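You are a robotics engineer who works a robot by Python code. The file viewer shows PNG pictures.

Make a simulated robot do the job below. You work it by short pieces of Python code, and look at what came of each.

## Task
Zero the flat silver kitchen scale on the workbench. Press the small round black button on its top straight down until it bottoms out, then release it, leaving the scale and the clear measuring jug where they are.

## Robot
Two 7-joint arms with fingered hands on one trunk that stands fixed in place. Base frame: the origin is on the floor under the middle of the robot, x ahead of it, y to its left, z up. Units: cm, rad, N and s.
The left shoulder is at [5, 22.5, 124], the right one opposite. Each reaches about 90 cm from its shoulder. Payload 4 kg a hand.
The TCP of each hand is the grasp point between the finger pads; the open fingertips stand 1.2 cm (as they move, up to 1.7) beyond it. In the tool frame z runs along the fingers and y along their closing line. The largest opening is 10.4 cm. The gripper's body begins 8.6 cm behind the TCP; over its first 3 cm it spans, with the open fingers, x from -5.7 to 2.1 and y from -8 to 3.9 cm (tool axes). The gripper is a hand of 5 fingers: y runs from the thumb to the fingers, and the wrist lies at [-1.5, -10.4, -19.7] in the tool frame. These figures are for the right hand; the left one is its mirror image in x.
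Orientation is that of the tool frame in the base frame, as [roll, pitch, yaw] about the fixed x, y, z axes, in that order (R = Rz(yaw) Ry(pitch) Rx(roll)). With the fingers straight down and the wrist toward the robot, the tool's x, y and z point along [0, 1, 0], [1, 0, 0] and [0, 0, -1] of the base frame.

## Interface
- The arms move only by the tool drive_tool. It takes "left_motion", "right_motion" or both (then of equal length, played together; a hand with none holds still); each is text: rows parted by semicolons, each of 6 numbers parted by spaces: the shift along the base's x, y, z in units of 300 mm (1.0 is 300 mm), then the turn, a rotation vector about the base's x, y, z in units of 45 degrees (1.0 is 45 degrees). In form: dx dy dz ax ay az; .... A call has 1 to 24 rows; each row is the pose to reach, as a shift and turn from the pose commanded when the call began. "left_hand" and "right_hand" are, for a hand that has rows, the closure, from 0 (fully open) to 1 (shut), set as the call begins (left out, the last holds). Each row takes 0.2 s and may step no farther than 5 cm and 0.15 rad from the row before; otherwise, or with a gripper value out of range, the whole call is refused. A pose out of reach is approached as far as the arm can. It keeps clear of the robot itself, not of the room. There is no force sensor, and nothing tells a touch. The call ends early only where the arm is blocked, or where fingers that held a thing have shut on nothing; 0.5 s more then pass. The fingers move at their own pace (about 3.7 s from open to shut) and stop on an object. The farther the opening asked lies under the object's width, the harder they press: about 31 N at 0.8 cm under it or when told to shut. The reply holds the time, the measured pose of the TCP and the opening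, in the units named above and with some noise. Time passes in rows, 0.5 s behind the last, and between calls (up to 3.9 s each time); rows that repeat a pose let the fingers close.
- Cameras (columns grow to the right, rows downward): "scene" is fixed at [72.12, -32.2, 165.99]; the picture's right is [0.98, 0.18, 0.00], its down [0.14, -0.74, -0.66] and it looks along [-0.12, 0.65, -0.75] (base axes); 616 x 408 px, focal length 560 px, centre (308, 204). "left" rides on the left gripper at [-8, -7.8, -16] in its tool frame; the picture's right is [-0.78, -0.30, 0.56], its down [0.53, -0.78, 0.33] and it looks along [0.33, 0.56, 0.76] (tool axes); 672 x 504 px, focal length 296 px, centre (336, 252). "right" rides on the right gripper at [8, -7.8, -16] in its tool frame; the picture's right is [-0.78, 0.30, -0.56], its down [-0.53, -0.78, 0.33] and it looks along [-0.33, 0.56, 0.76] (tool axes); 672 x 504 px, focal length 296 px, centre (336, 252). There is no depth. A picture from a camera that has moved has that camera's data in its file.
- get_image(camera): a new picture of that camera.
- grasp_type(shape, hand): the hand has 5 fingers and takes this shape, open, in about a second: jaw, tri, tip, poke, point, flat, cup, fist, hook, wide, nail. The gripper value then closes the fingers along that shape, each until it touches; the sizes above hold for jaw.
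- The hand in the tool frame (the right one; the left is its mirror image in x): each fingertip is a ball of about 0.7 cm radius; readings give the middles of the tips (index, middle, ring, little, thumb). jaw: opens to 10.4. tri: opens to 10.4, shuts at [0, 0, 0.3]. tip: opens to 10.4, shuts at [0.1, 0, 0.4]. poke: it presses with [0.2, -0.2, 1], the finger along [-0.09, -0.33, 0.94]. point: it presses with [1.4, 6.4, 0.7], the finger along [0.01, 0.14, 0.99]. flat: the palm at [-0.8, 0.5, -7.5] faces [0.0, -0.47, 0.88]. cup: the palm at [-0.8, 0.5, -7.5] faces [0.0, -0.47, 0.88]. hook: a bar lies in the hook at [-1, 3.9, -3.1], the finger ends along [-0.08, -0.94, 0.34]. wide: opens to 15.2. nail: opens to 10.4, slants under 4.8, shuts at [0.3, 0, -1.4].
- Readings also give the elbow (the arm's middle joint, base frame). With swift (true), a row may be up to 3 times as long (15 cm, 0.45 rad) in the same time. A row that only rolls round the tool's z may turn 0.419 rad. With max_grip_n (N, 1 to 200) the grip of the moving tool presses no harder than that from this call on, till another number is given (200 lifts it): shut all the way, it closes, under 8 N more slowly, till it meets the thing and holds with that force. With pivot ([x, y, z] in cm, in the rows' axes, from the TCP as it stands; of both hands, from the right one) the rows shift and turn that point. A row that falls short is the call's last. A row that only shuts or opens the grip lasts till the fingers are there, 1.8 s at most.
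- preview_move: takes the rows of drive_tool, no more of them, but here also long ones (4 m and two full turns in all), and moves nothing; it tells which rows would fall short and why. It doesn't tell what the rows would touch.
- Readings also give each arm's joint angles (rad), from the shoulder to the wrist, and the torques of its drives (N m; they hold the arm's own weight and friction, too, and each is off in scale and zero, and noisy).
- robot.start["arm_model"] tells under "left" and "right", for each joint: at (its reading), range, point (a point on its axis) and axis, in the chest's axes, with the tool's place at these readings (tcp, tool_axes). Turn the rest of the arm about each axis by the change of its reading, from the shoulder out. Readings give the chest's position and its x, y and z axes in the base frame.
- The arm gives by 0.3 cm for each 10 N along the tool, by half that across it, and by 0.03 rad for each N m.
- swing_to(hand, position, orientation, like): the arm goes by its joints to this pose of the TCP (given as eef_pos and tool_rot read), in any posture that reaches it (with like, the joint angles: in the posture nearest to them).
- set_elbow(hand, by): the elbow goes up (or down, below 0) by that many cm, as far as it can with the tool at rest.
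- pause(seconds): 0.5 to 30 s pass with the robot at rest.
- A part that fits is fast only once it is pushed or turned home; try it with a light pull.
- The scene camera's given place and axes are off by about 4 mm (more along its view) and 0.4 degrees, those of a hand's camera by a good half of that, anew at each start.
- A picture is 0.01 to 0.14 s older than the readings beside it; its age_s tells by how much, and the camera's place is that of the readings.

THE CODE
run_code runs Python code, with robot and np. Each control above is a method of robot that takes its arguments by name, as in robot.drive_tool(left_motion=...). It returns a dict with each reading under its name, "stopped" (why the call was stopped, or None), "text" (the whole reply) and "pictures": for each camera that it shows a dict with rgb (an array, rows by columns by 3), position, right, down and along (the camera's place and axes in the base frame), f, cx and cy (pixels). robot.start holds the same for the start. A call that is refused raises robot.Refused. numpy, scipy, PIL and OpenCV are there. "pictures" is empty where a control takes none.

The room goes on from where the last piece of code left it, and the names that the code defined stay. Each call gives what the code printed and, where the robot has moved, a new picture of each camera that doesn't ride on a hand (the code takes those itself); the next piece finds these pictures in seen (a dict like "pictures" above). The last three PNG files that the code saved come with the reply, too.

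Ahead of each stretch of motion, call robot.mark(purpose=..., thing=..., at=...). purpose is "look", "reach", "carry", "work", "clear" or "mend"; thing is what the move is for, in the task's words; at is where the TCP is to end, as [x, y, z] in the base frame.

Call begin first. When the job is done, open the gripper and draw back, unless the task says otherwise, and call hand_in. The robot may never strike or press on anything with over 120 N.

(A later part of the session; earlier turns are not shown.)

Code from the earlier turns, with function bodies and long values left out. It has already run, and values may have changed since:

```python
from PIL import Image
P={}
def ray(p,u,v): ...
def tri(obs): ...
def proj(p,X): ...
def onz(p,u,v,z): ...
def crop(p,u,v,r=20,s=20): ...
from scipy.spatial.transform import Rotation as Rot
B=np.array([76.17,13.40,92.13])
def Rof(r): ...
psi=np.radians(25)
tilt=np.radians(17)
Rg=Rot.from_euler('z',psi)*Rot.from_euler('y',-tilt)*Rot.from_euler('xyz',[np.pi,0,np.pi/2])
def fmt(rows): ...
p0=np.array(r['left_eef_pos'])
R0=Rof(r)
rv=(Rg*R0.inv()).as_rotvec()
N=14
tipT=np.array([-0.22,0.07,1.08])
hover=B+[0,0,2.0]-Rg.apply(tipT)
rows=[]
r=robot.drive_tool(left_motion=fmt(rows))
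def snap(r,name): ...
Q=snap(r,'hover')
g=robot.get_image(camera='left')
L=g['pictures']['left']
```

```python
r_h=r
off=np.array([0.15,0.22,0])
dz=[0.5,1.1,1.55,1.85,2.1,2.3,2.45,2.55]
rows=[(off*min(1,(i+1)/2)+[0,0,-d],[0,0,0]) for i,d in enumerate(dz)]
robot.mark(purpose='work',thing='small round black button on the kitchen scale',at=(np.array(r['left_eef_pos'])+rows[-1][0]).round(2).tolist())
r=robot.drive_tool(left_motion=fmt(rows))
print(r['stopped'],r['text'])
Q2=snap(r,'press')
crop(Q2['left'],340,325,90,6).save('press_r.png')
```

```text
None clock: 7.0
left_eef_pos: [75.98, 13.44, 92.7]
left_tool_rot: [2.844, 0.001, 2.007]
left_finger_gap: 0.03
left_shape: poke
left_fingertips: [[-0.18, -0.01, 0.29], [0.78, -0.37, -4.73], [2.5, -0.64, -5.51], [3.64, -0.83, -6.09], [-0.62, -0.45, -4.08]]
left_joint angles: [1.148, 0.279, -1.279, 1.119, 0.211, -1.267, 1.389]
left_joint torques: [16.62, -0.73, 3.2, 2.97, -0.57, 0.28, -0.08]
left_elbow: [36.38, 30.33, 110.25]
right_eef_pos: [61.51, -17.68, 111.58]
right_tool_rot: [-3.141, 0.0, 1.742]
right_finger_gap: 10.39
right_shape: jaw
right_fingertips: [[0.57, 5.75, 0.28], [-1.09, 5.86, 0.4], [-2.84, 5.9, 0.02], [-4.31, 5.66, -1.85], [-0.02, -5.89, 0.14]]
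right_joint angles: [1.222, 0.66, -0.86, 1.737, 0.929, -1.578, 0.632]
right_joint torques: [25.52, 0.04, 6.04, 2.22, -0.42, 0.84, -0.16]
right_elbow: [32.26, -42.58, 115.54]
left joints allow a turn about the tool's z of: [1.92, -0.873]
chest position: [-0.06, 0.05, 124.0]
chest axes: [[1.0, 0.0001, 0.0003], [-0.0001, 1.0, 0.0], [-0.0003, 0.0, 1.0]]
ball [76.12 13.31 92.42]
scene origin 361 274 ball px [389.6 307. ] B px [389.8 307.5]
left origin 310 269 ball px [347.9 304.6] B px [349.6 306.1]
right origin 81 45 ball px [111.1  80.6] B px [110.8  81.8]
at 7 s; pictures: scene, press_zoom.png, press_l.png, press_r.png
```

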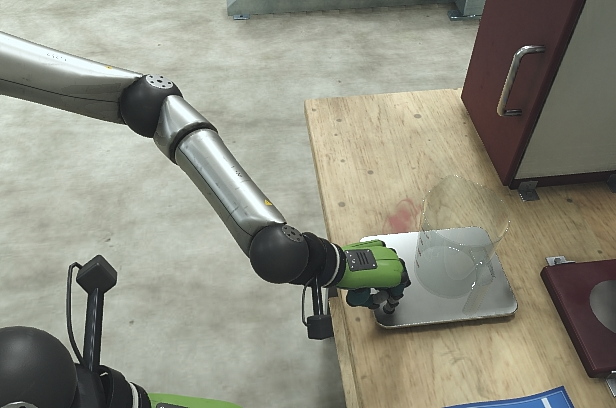

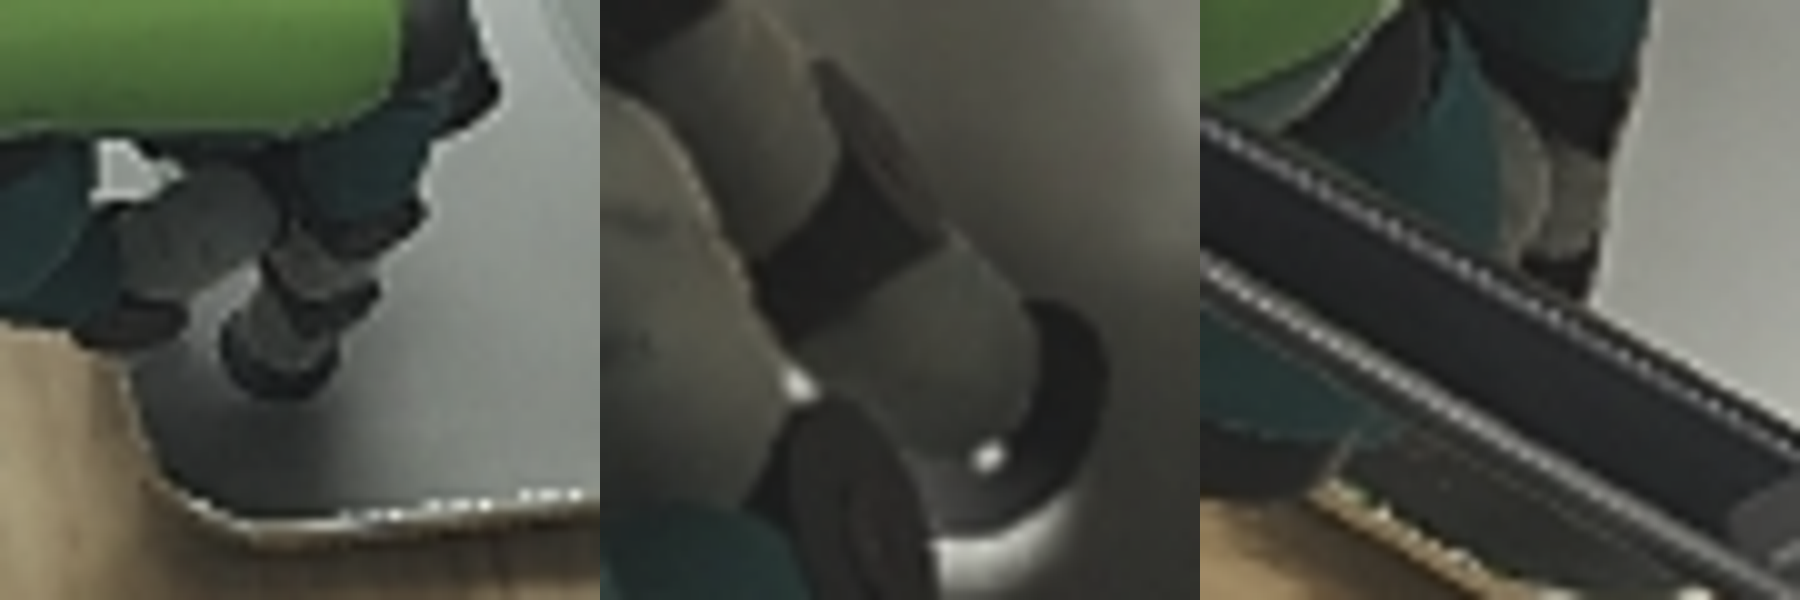

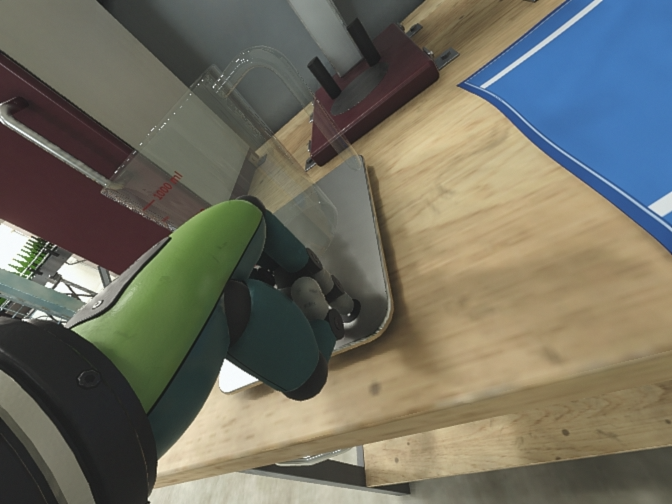

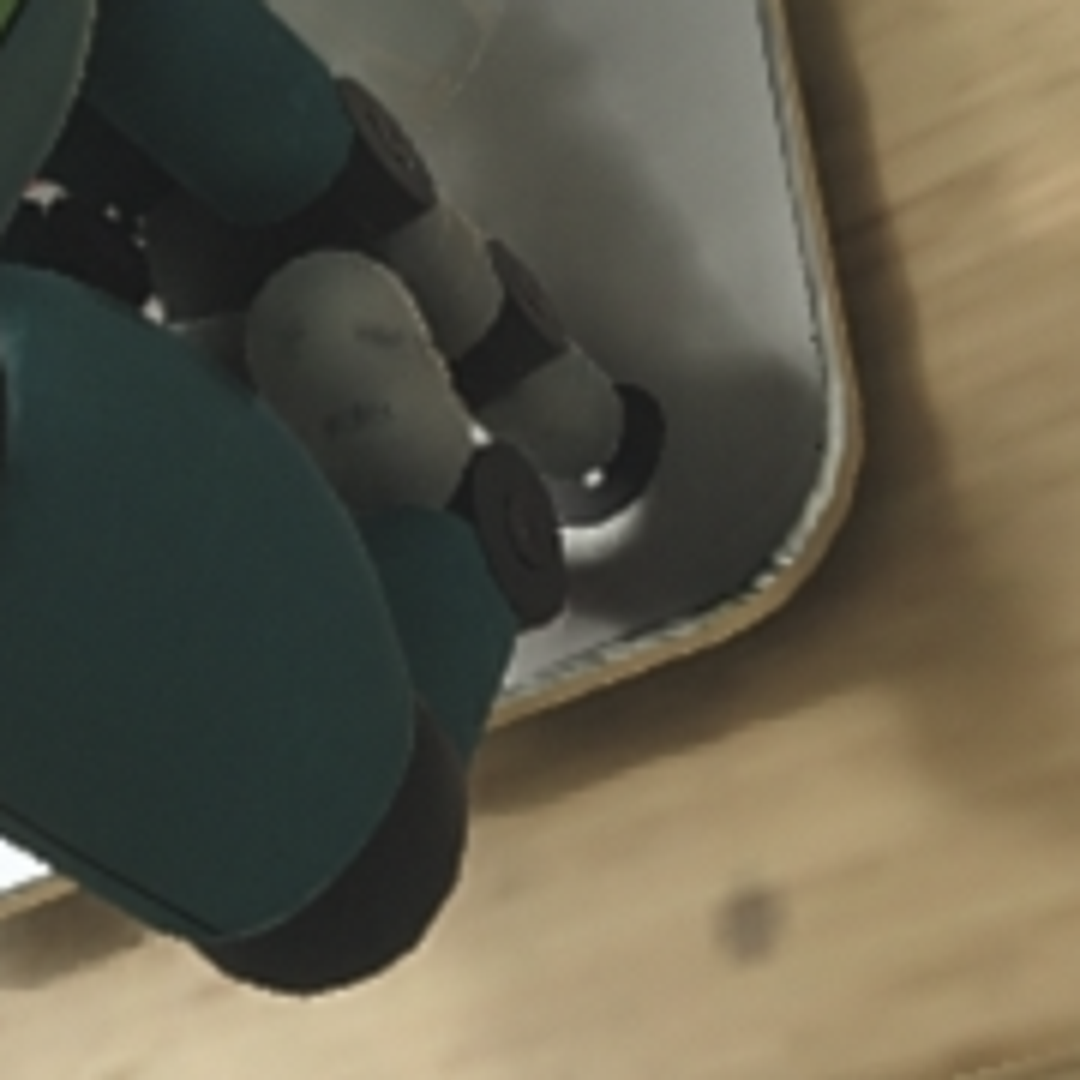

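```python
r_p=r
rows=[([0,0,-0.13],[0,0,0]),([0,0,-0.25],[0,0,0])]
robot.mark(purpose='work',thing='small round black button on the kitchen scale',at=(np.array(r['left_eef_pos'])+rows[-1][0]).round(2).tolist())
r=robot.drive_tool(left_motion=fmt(rows))
print(r['stopped'],r['text'])
Q3=snap(r,'press2')
```

```text
None clock: 7.6
left_eef_pos: [75.93, 13.41, 92.67]
left_tool_rot: [2.841, 0.005, 2.006]
left_finger_gap: 0.03
left_shape: poke
left_fingertips: [[-0.18, -0.01, 0.29], [0.78, -0.37, -4.73], [2.5, -0.64, -5.51], [3.64, -0.83, -6.09], [-0.62, -0.45, -4.08]]
left_joint angles: [1.147, 0.279, -1.279, 1.119, 0.209, -1.267, 1.393]
left_joint torques: [14.95, -1.99, 2.96, 3.2, -0.04, 0.37, -0.13]
left_elbow: [36.01, 30.46, 110.4]
right_eef_pos: [61.32, -17.72, 111.59]
right_tool_rot: [-3.141, 0.0, 1.742]
right_finger_gap: 10.39
right_shape: jaw
right_fingertips: [[0.57, 5.75, 0.28], [-1.09, 5.86, 0.4], [-2.84, 5.9, 0.02], [-4.31, 5.66, -1.85], [-0.02, -5.89, 0.14]]
right_joint angles: [1.222, 0.66, -0.86, 1.737, 0.929, -1.578, 0.632]
right_joint torques: [26.24, 0.27, 6.42, 1.79, -0.38, 0.85, -0.26]
right_elbow: [32.26, -42.58, 115.54]
left joints allow a turn about the tool's z of: [1.92, -0.873]
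chest position: [-0.14, 0.01, 124.14]
chest axes: [[1.0, 0.0001, 0.0006], [-0.0001, 1.0, 0.0001], [-0.0006, -0.0001, 1.0]]
ball [76.08 13.28 92.39]
scene origin 361 274 ball px [389.3 307.2] B px [389.8 307.5]
left origin 308 269 ball px [346.1 305.4] B px [347.3 306. ]
right origin 80 46 ball px [110.5  81.9] B px [110.4  82.5]
at 8 s; pictures: scene, press2_zoom.png, press2_l.png, press2_r.png
```

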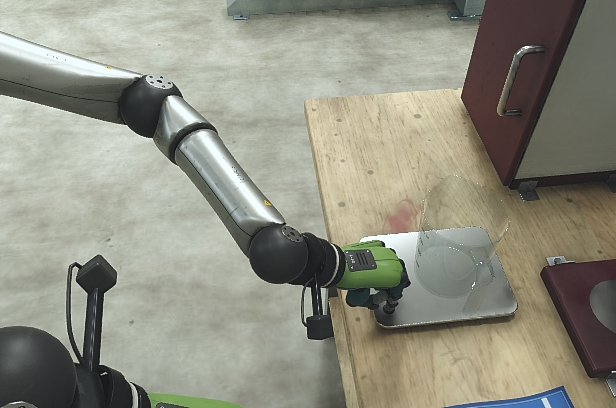

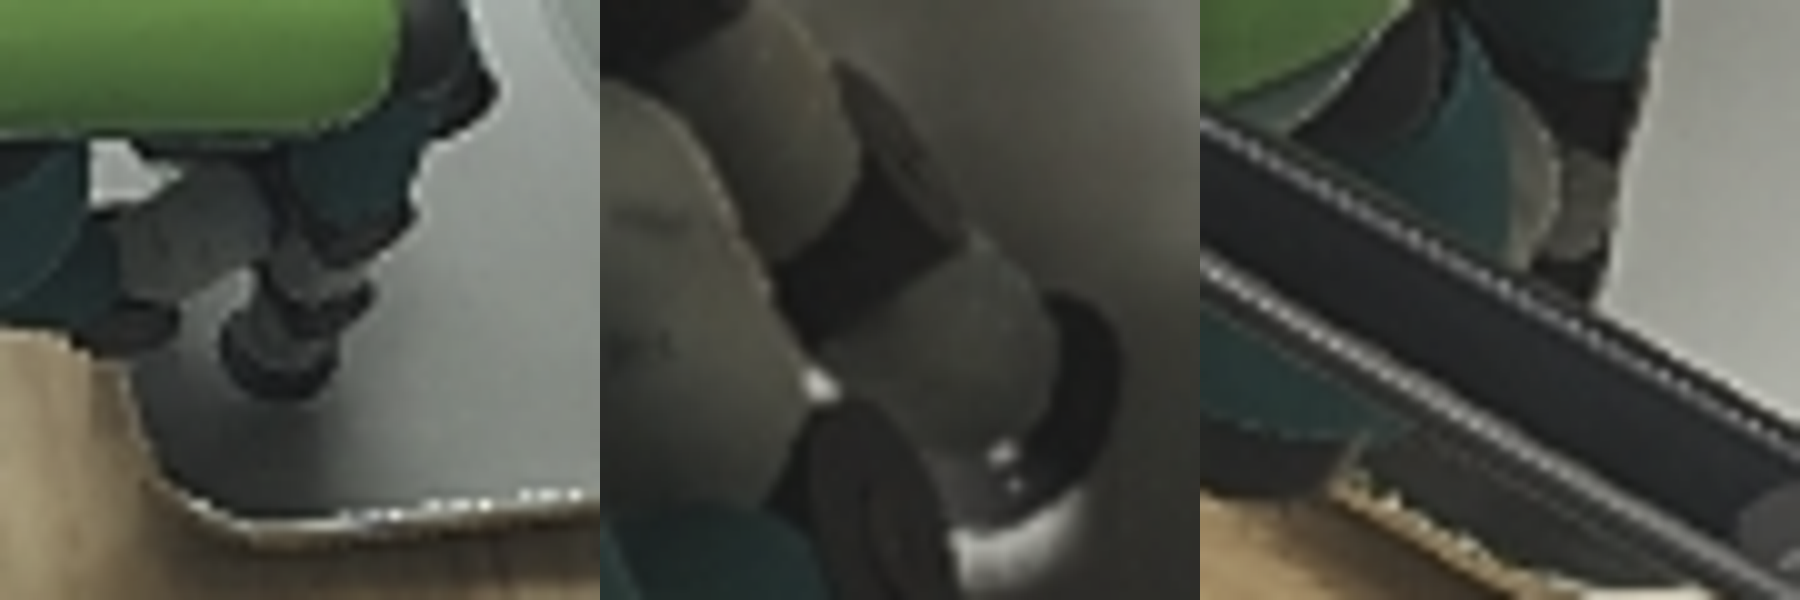

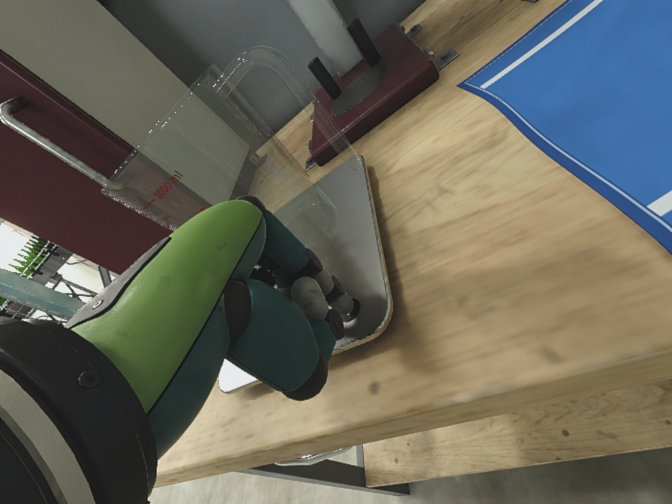

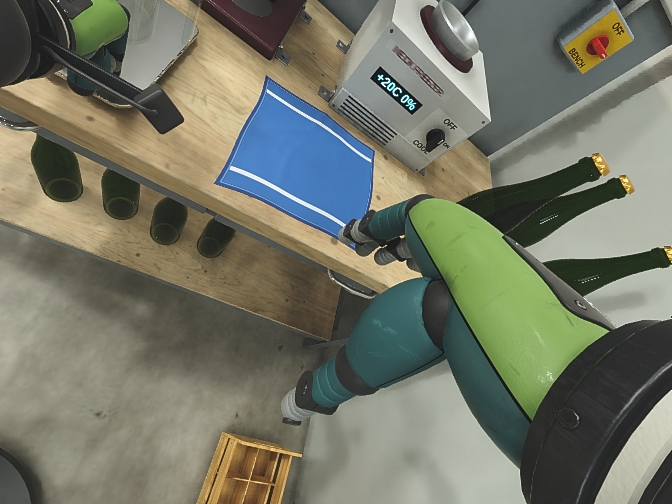

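```python
path=[(0,0,0.5),(0,0,1.6),(-0.2,0,3.3),(-1.2,0,5.7),(-3.2,0,8.3),(-5.9,0,10.7),(-8.7,0,12.6),(-11,0,14),(-12.5,0,14.8),(-13,0,15)]
rows=[(d,[0,0,0]) for d in path]
robot.mark(purpose='clear',thing='small round black button on the kitchen scale',at=(np.array(r['left_eef_pos'])+path[-1]-[0,0,0.3]).round(2).tolist())
r=robot.drive_tool(left_motion=fmt(rows))
print(r['stopped'],r['text'])
E={c:robot.get_image(camera=c)['pictures'][c] for c in ['scene','left']}
W=Image.new('RGB',(1840,800))
for i,p in enumerate([P['scene'],E['scene']]): W.paste(Image.fromarray(p['rgb']).crop((330,160,560,360)).resize((920,800),Image.LANCZOS),(920*i,0))
W.save('cmp.png');Image.fromarray(E['left']['rgb']).save('end_l.png')
```

```text
None clock: 10.0
left_eef_pos: [62.75, 13.5, 107.28]
left_tool_rot: [2.844, 0.001, 2.007]
left_finger_gap: 0.03
left_shape: poke
left_fingertips: [[-0.18, 0.07, 0.26], [0.78, -0.37, -4.73], [2.5, -0.64, -5.51], [3.64, -0.83, -6.09], [-0.62, -0.45, -4.08]]
left_joint angles: [1.253, 0.499, -1.203, 1.808, 0.368, -1.796, 1.405]
left_joint torques: [17.34, -1.21, 4.54, 2.96, -1.38, 0.46, -0.1]
left_elbow: [34.94, 37.87, 114.75]
right_eef_pos: [61.37, -17.73, 111.55]
right_tool_rot: [-3.141, 0.0, 1.742]
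right_finger_gap: 10.39
right_shape: jaw
right_fingertips: [[0.57, 5.75, 0.28], [-1.09, 5.86, 0.4], [-2.84, 5.9, 0.02], [-4.31, 5.66, -1.85], [-0.02, -5.89, 0.14]]
right_joint angles: [1.222, 0.66, -0.86, 1.737, 0.929, -1.578, 0.632]
right_joint torques: [25.99, -0.45, 6.21, 2.14, -0.42, 0.88, -0.25]
right_elbow: [32.26, -42.58, 115.54]
left joints allow a turn about the tool's z of: [4.189, -1.571]
chest position: [0.11, -0.12, 124.0]
chest axes: [[1.0, 0.0, 0.0], [0.0, 1.0, 0.0], [0.0, 0.0, 1.0]]
at 10 s; pictures: scene, cmp.png, end_l.png
```

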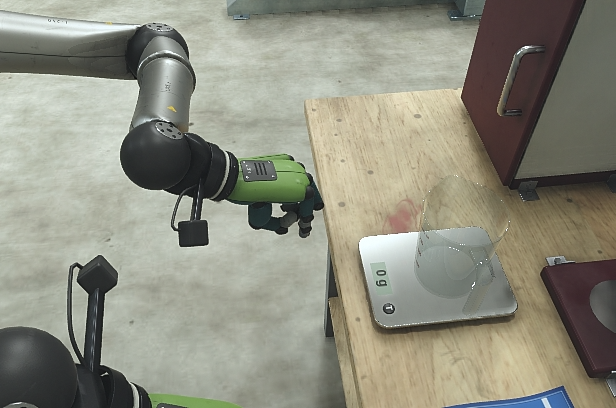

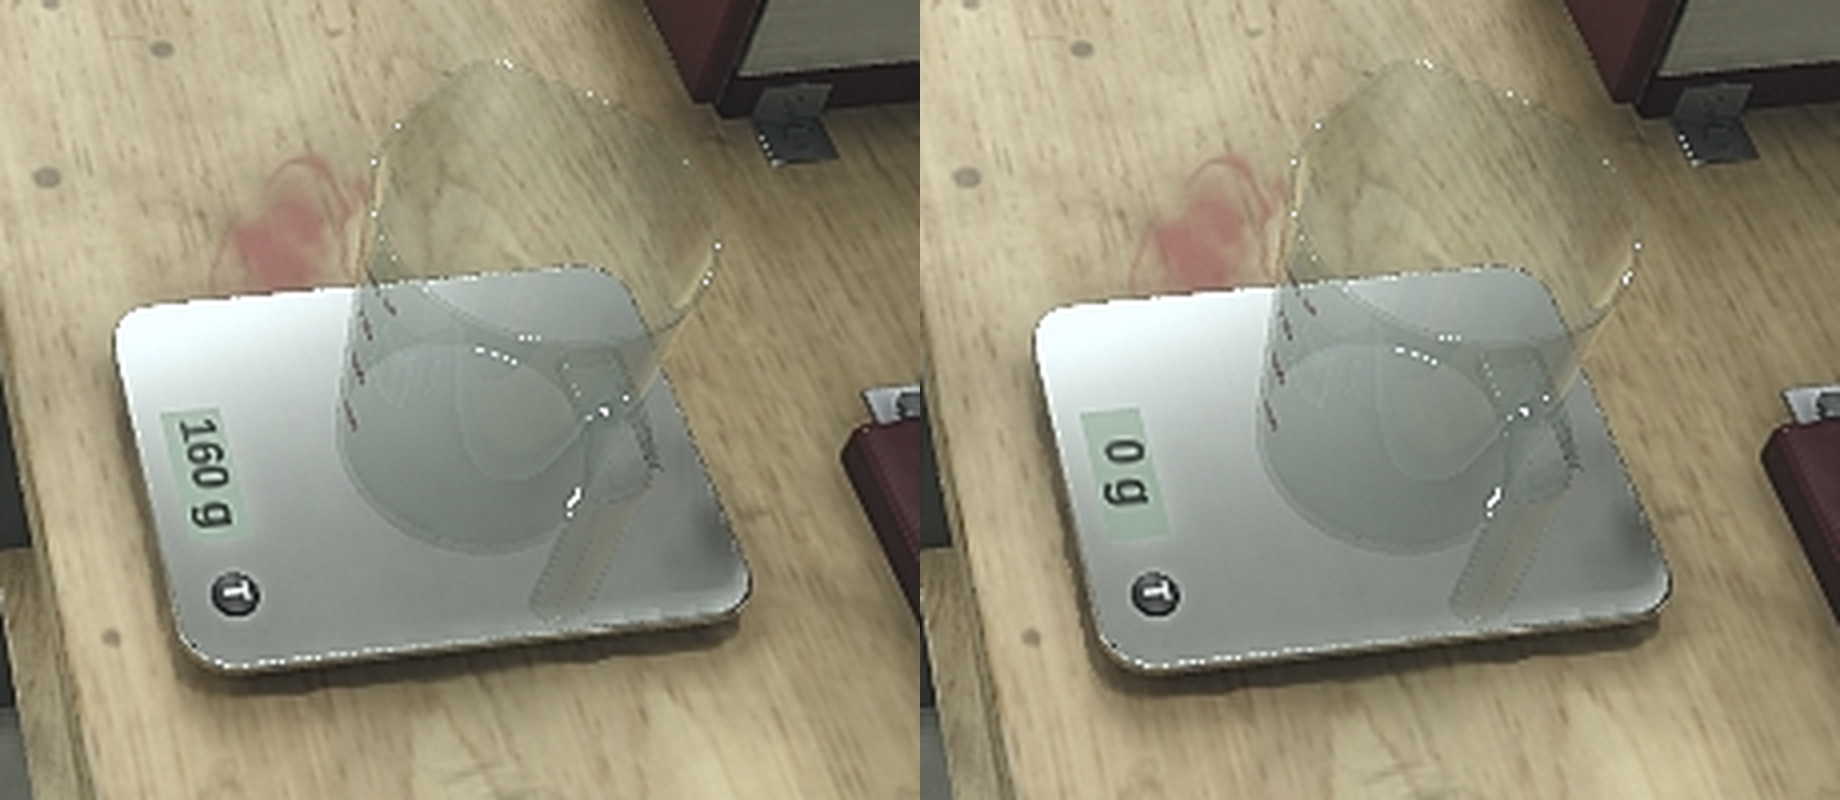

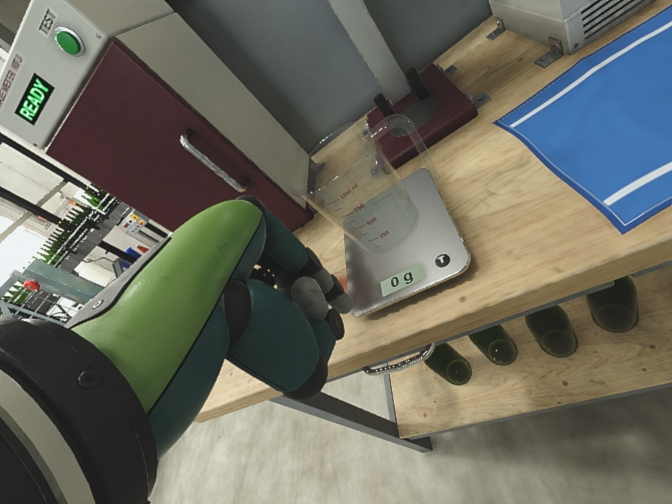

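```python
robot.mark(purpose='clear',thing='kitchen scale',at=r['left_eef_pos'])
r=robot.grasp_type(shape='jaw',hand='left')
print(r['stopped'],r['left_finger_gap'],r['left_eef_pos'])
```

```text
None 9.79 [62.79, 13.47, 107.27]
at 11 s; pictures: scene
```

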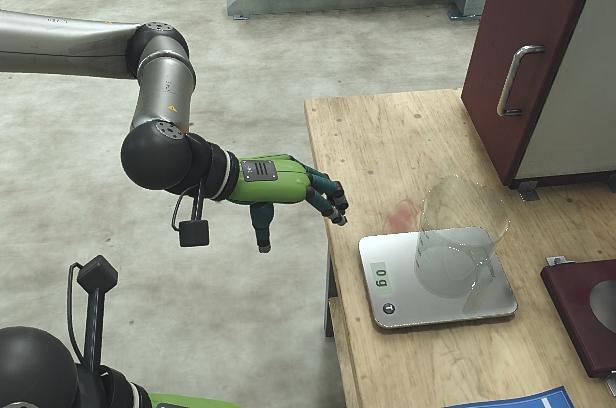

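Request:
hand_in()

```text
Handed in.
```

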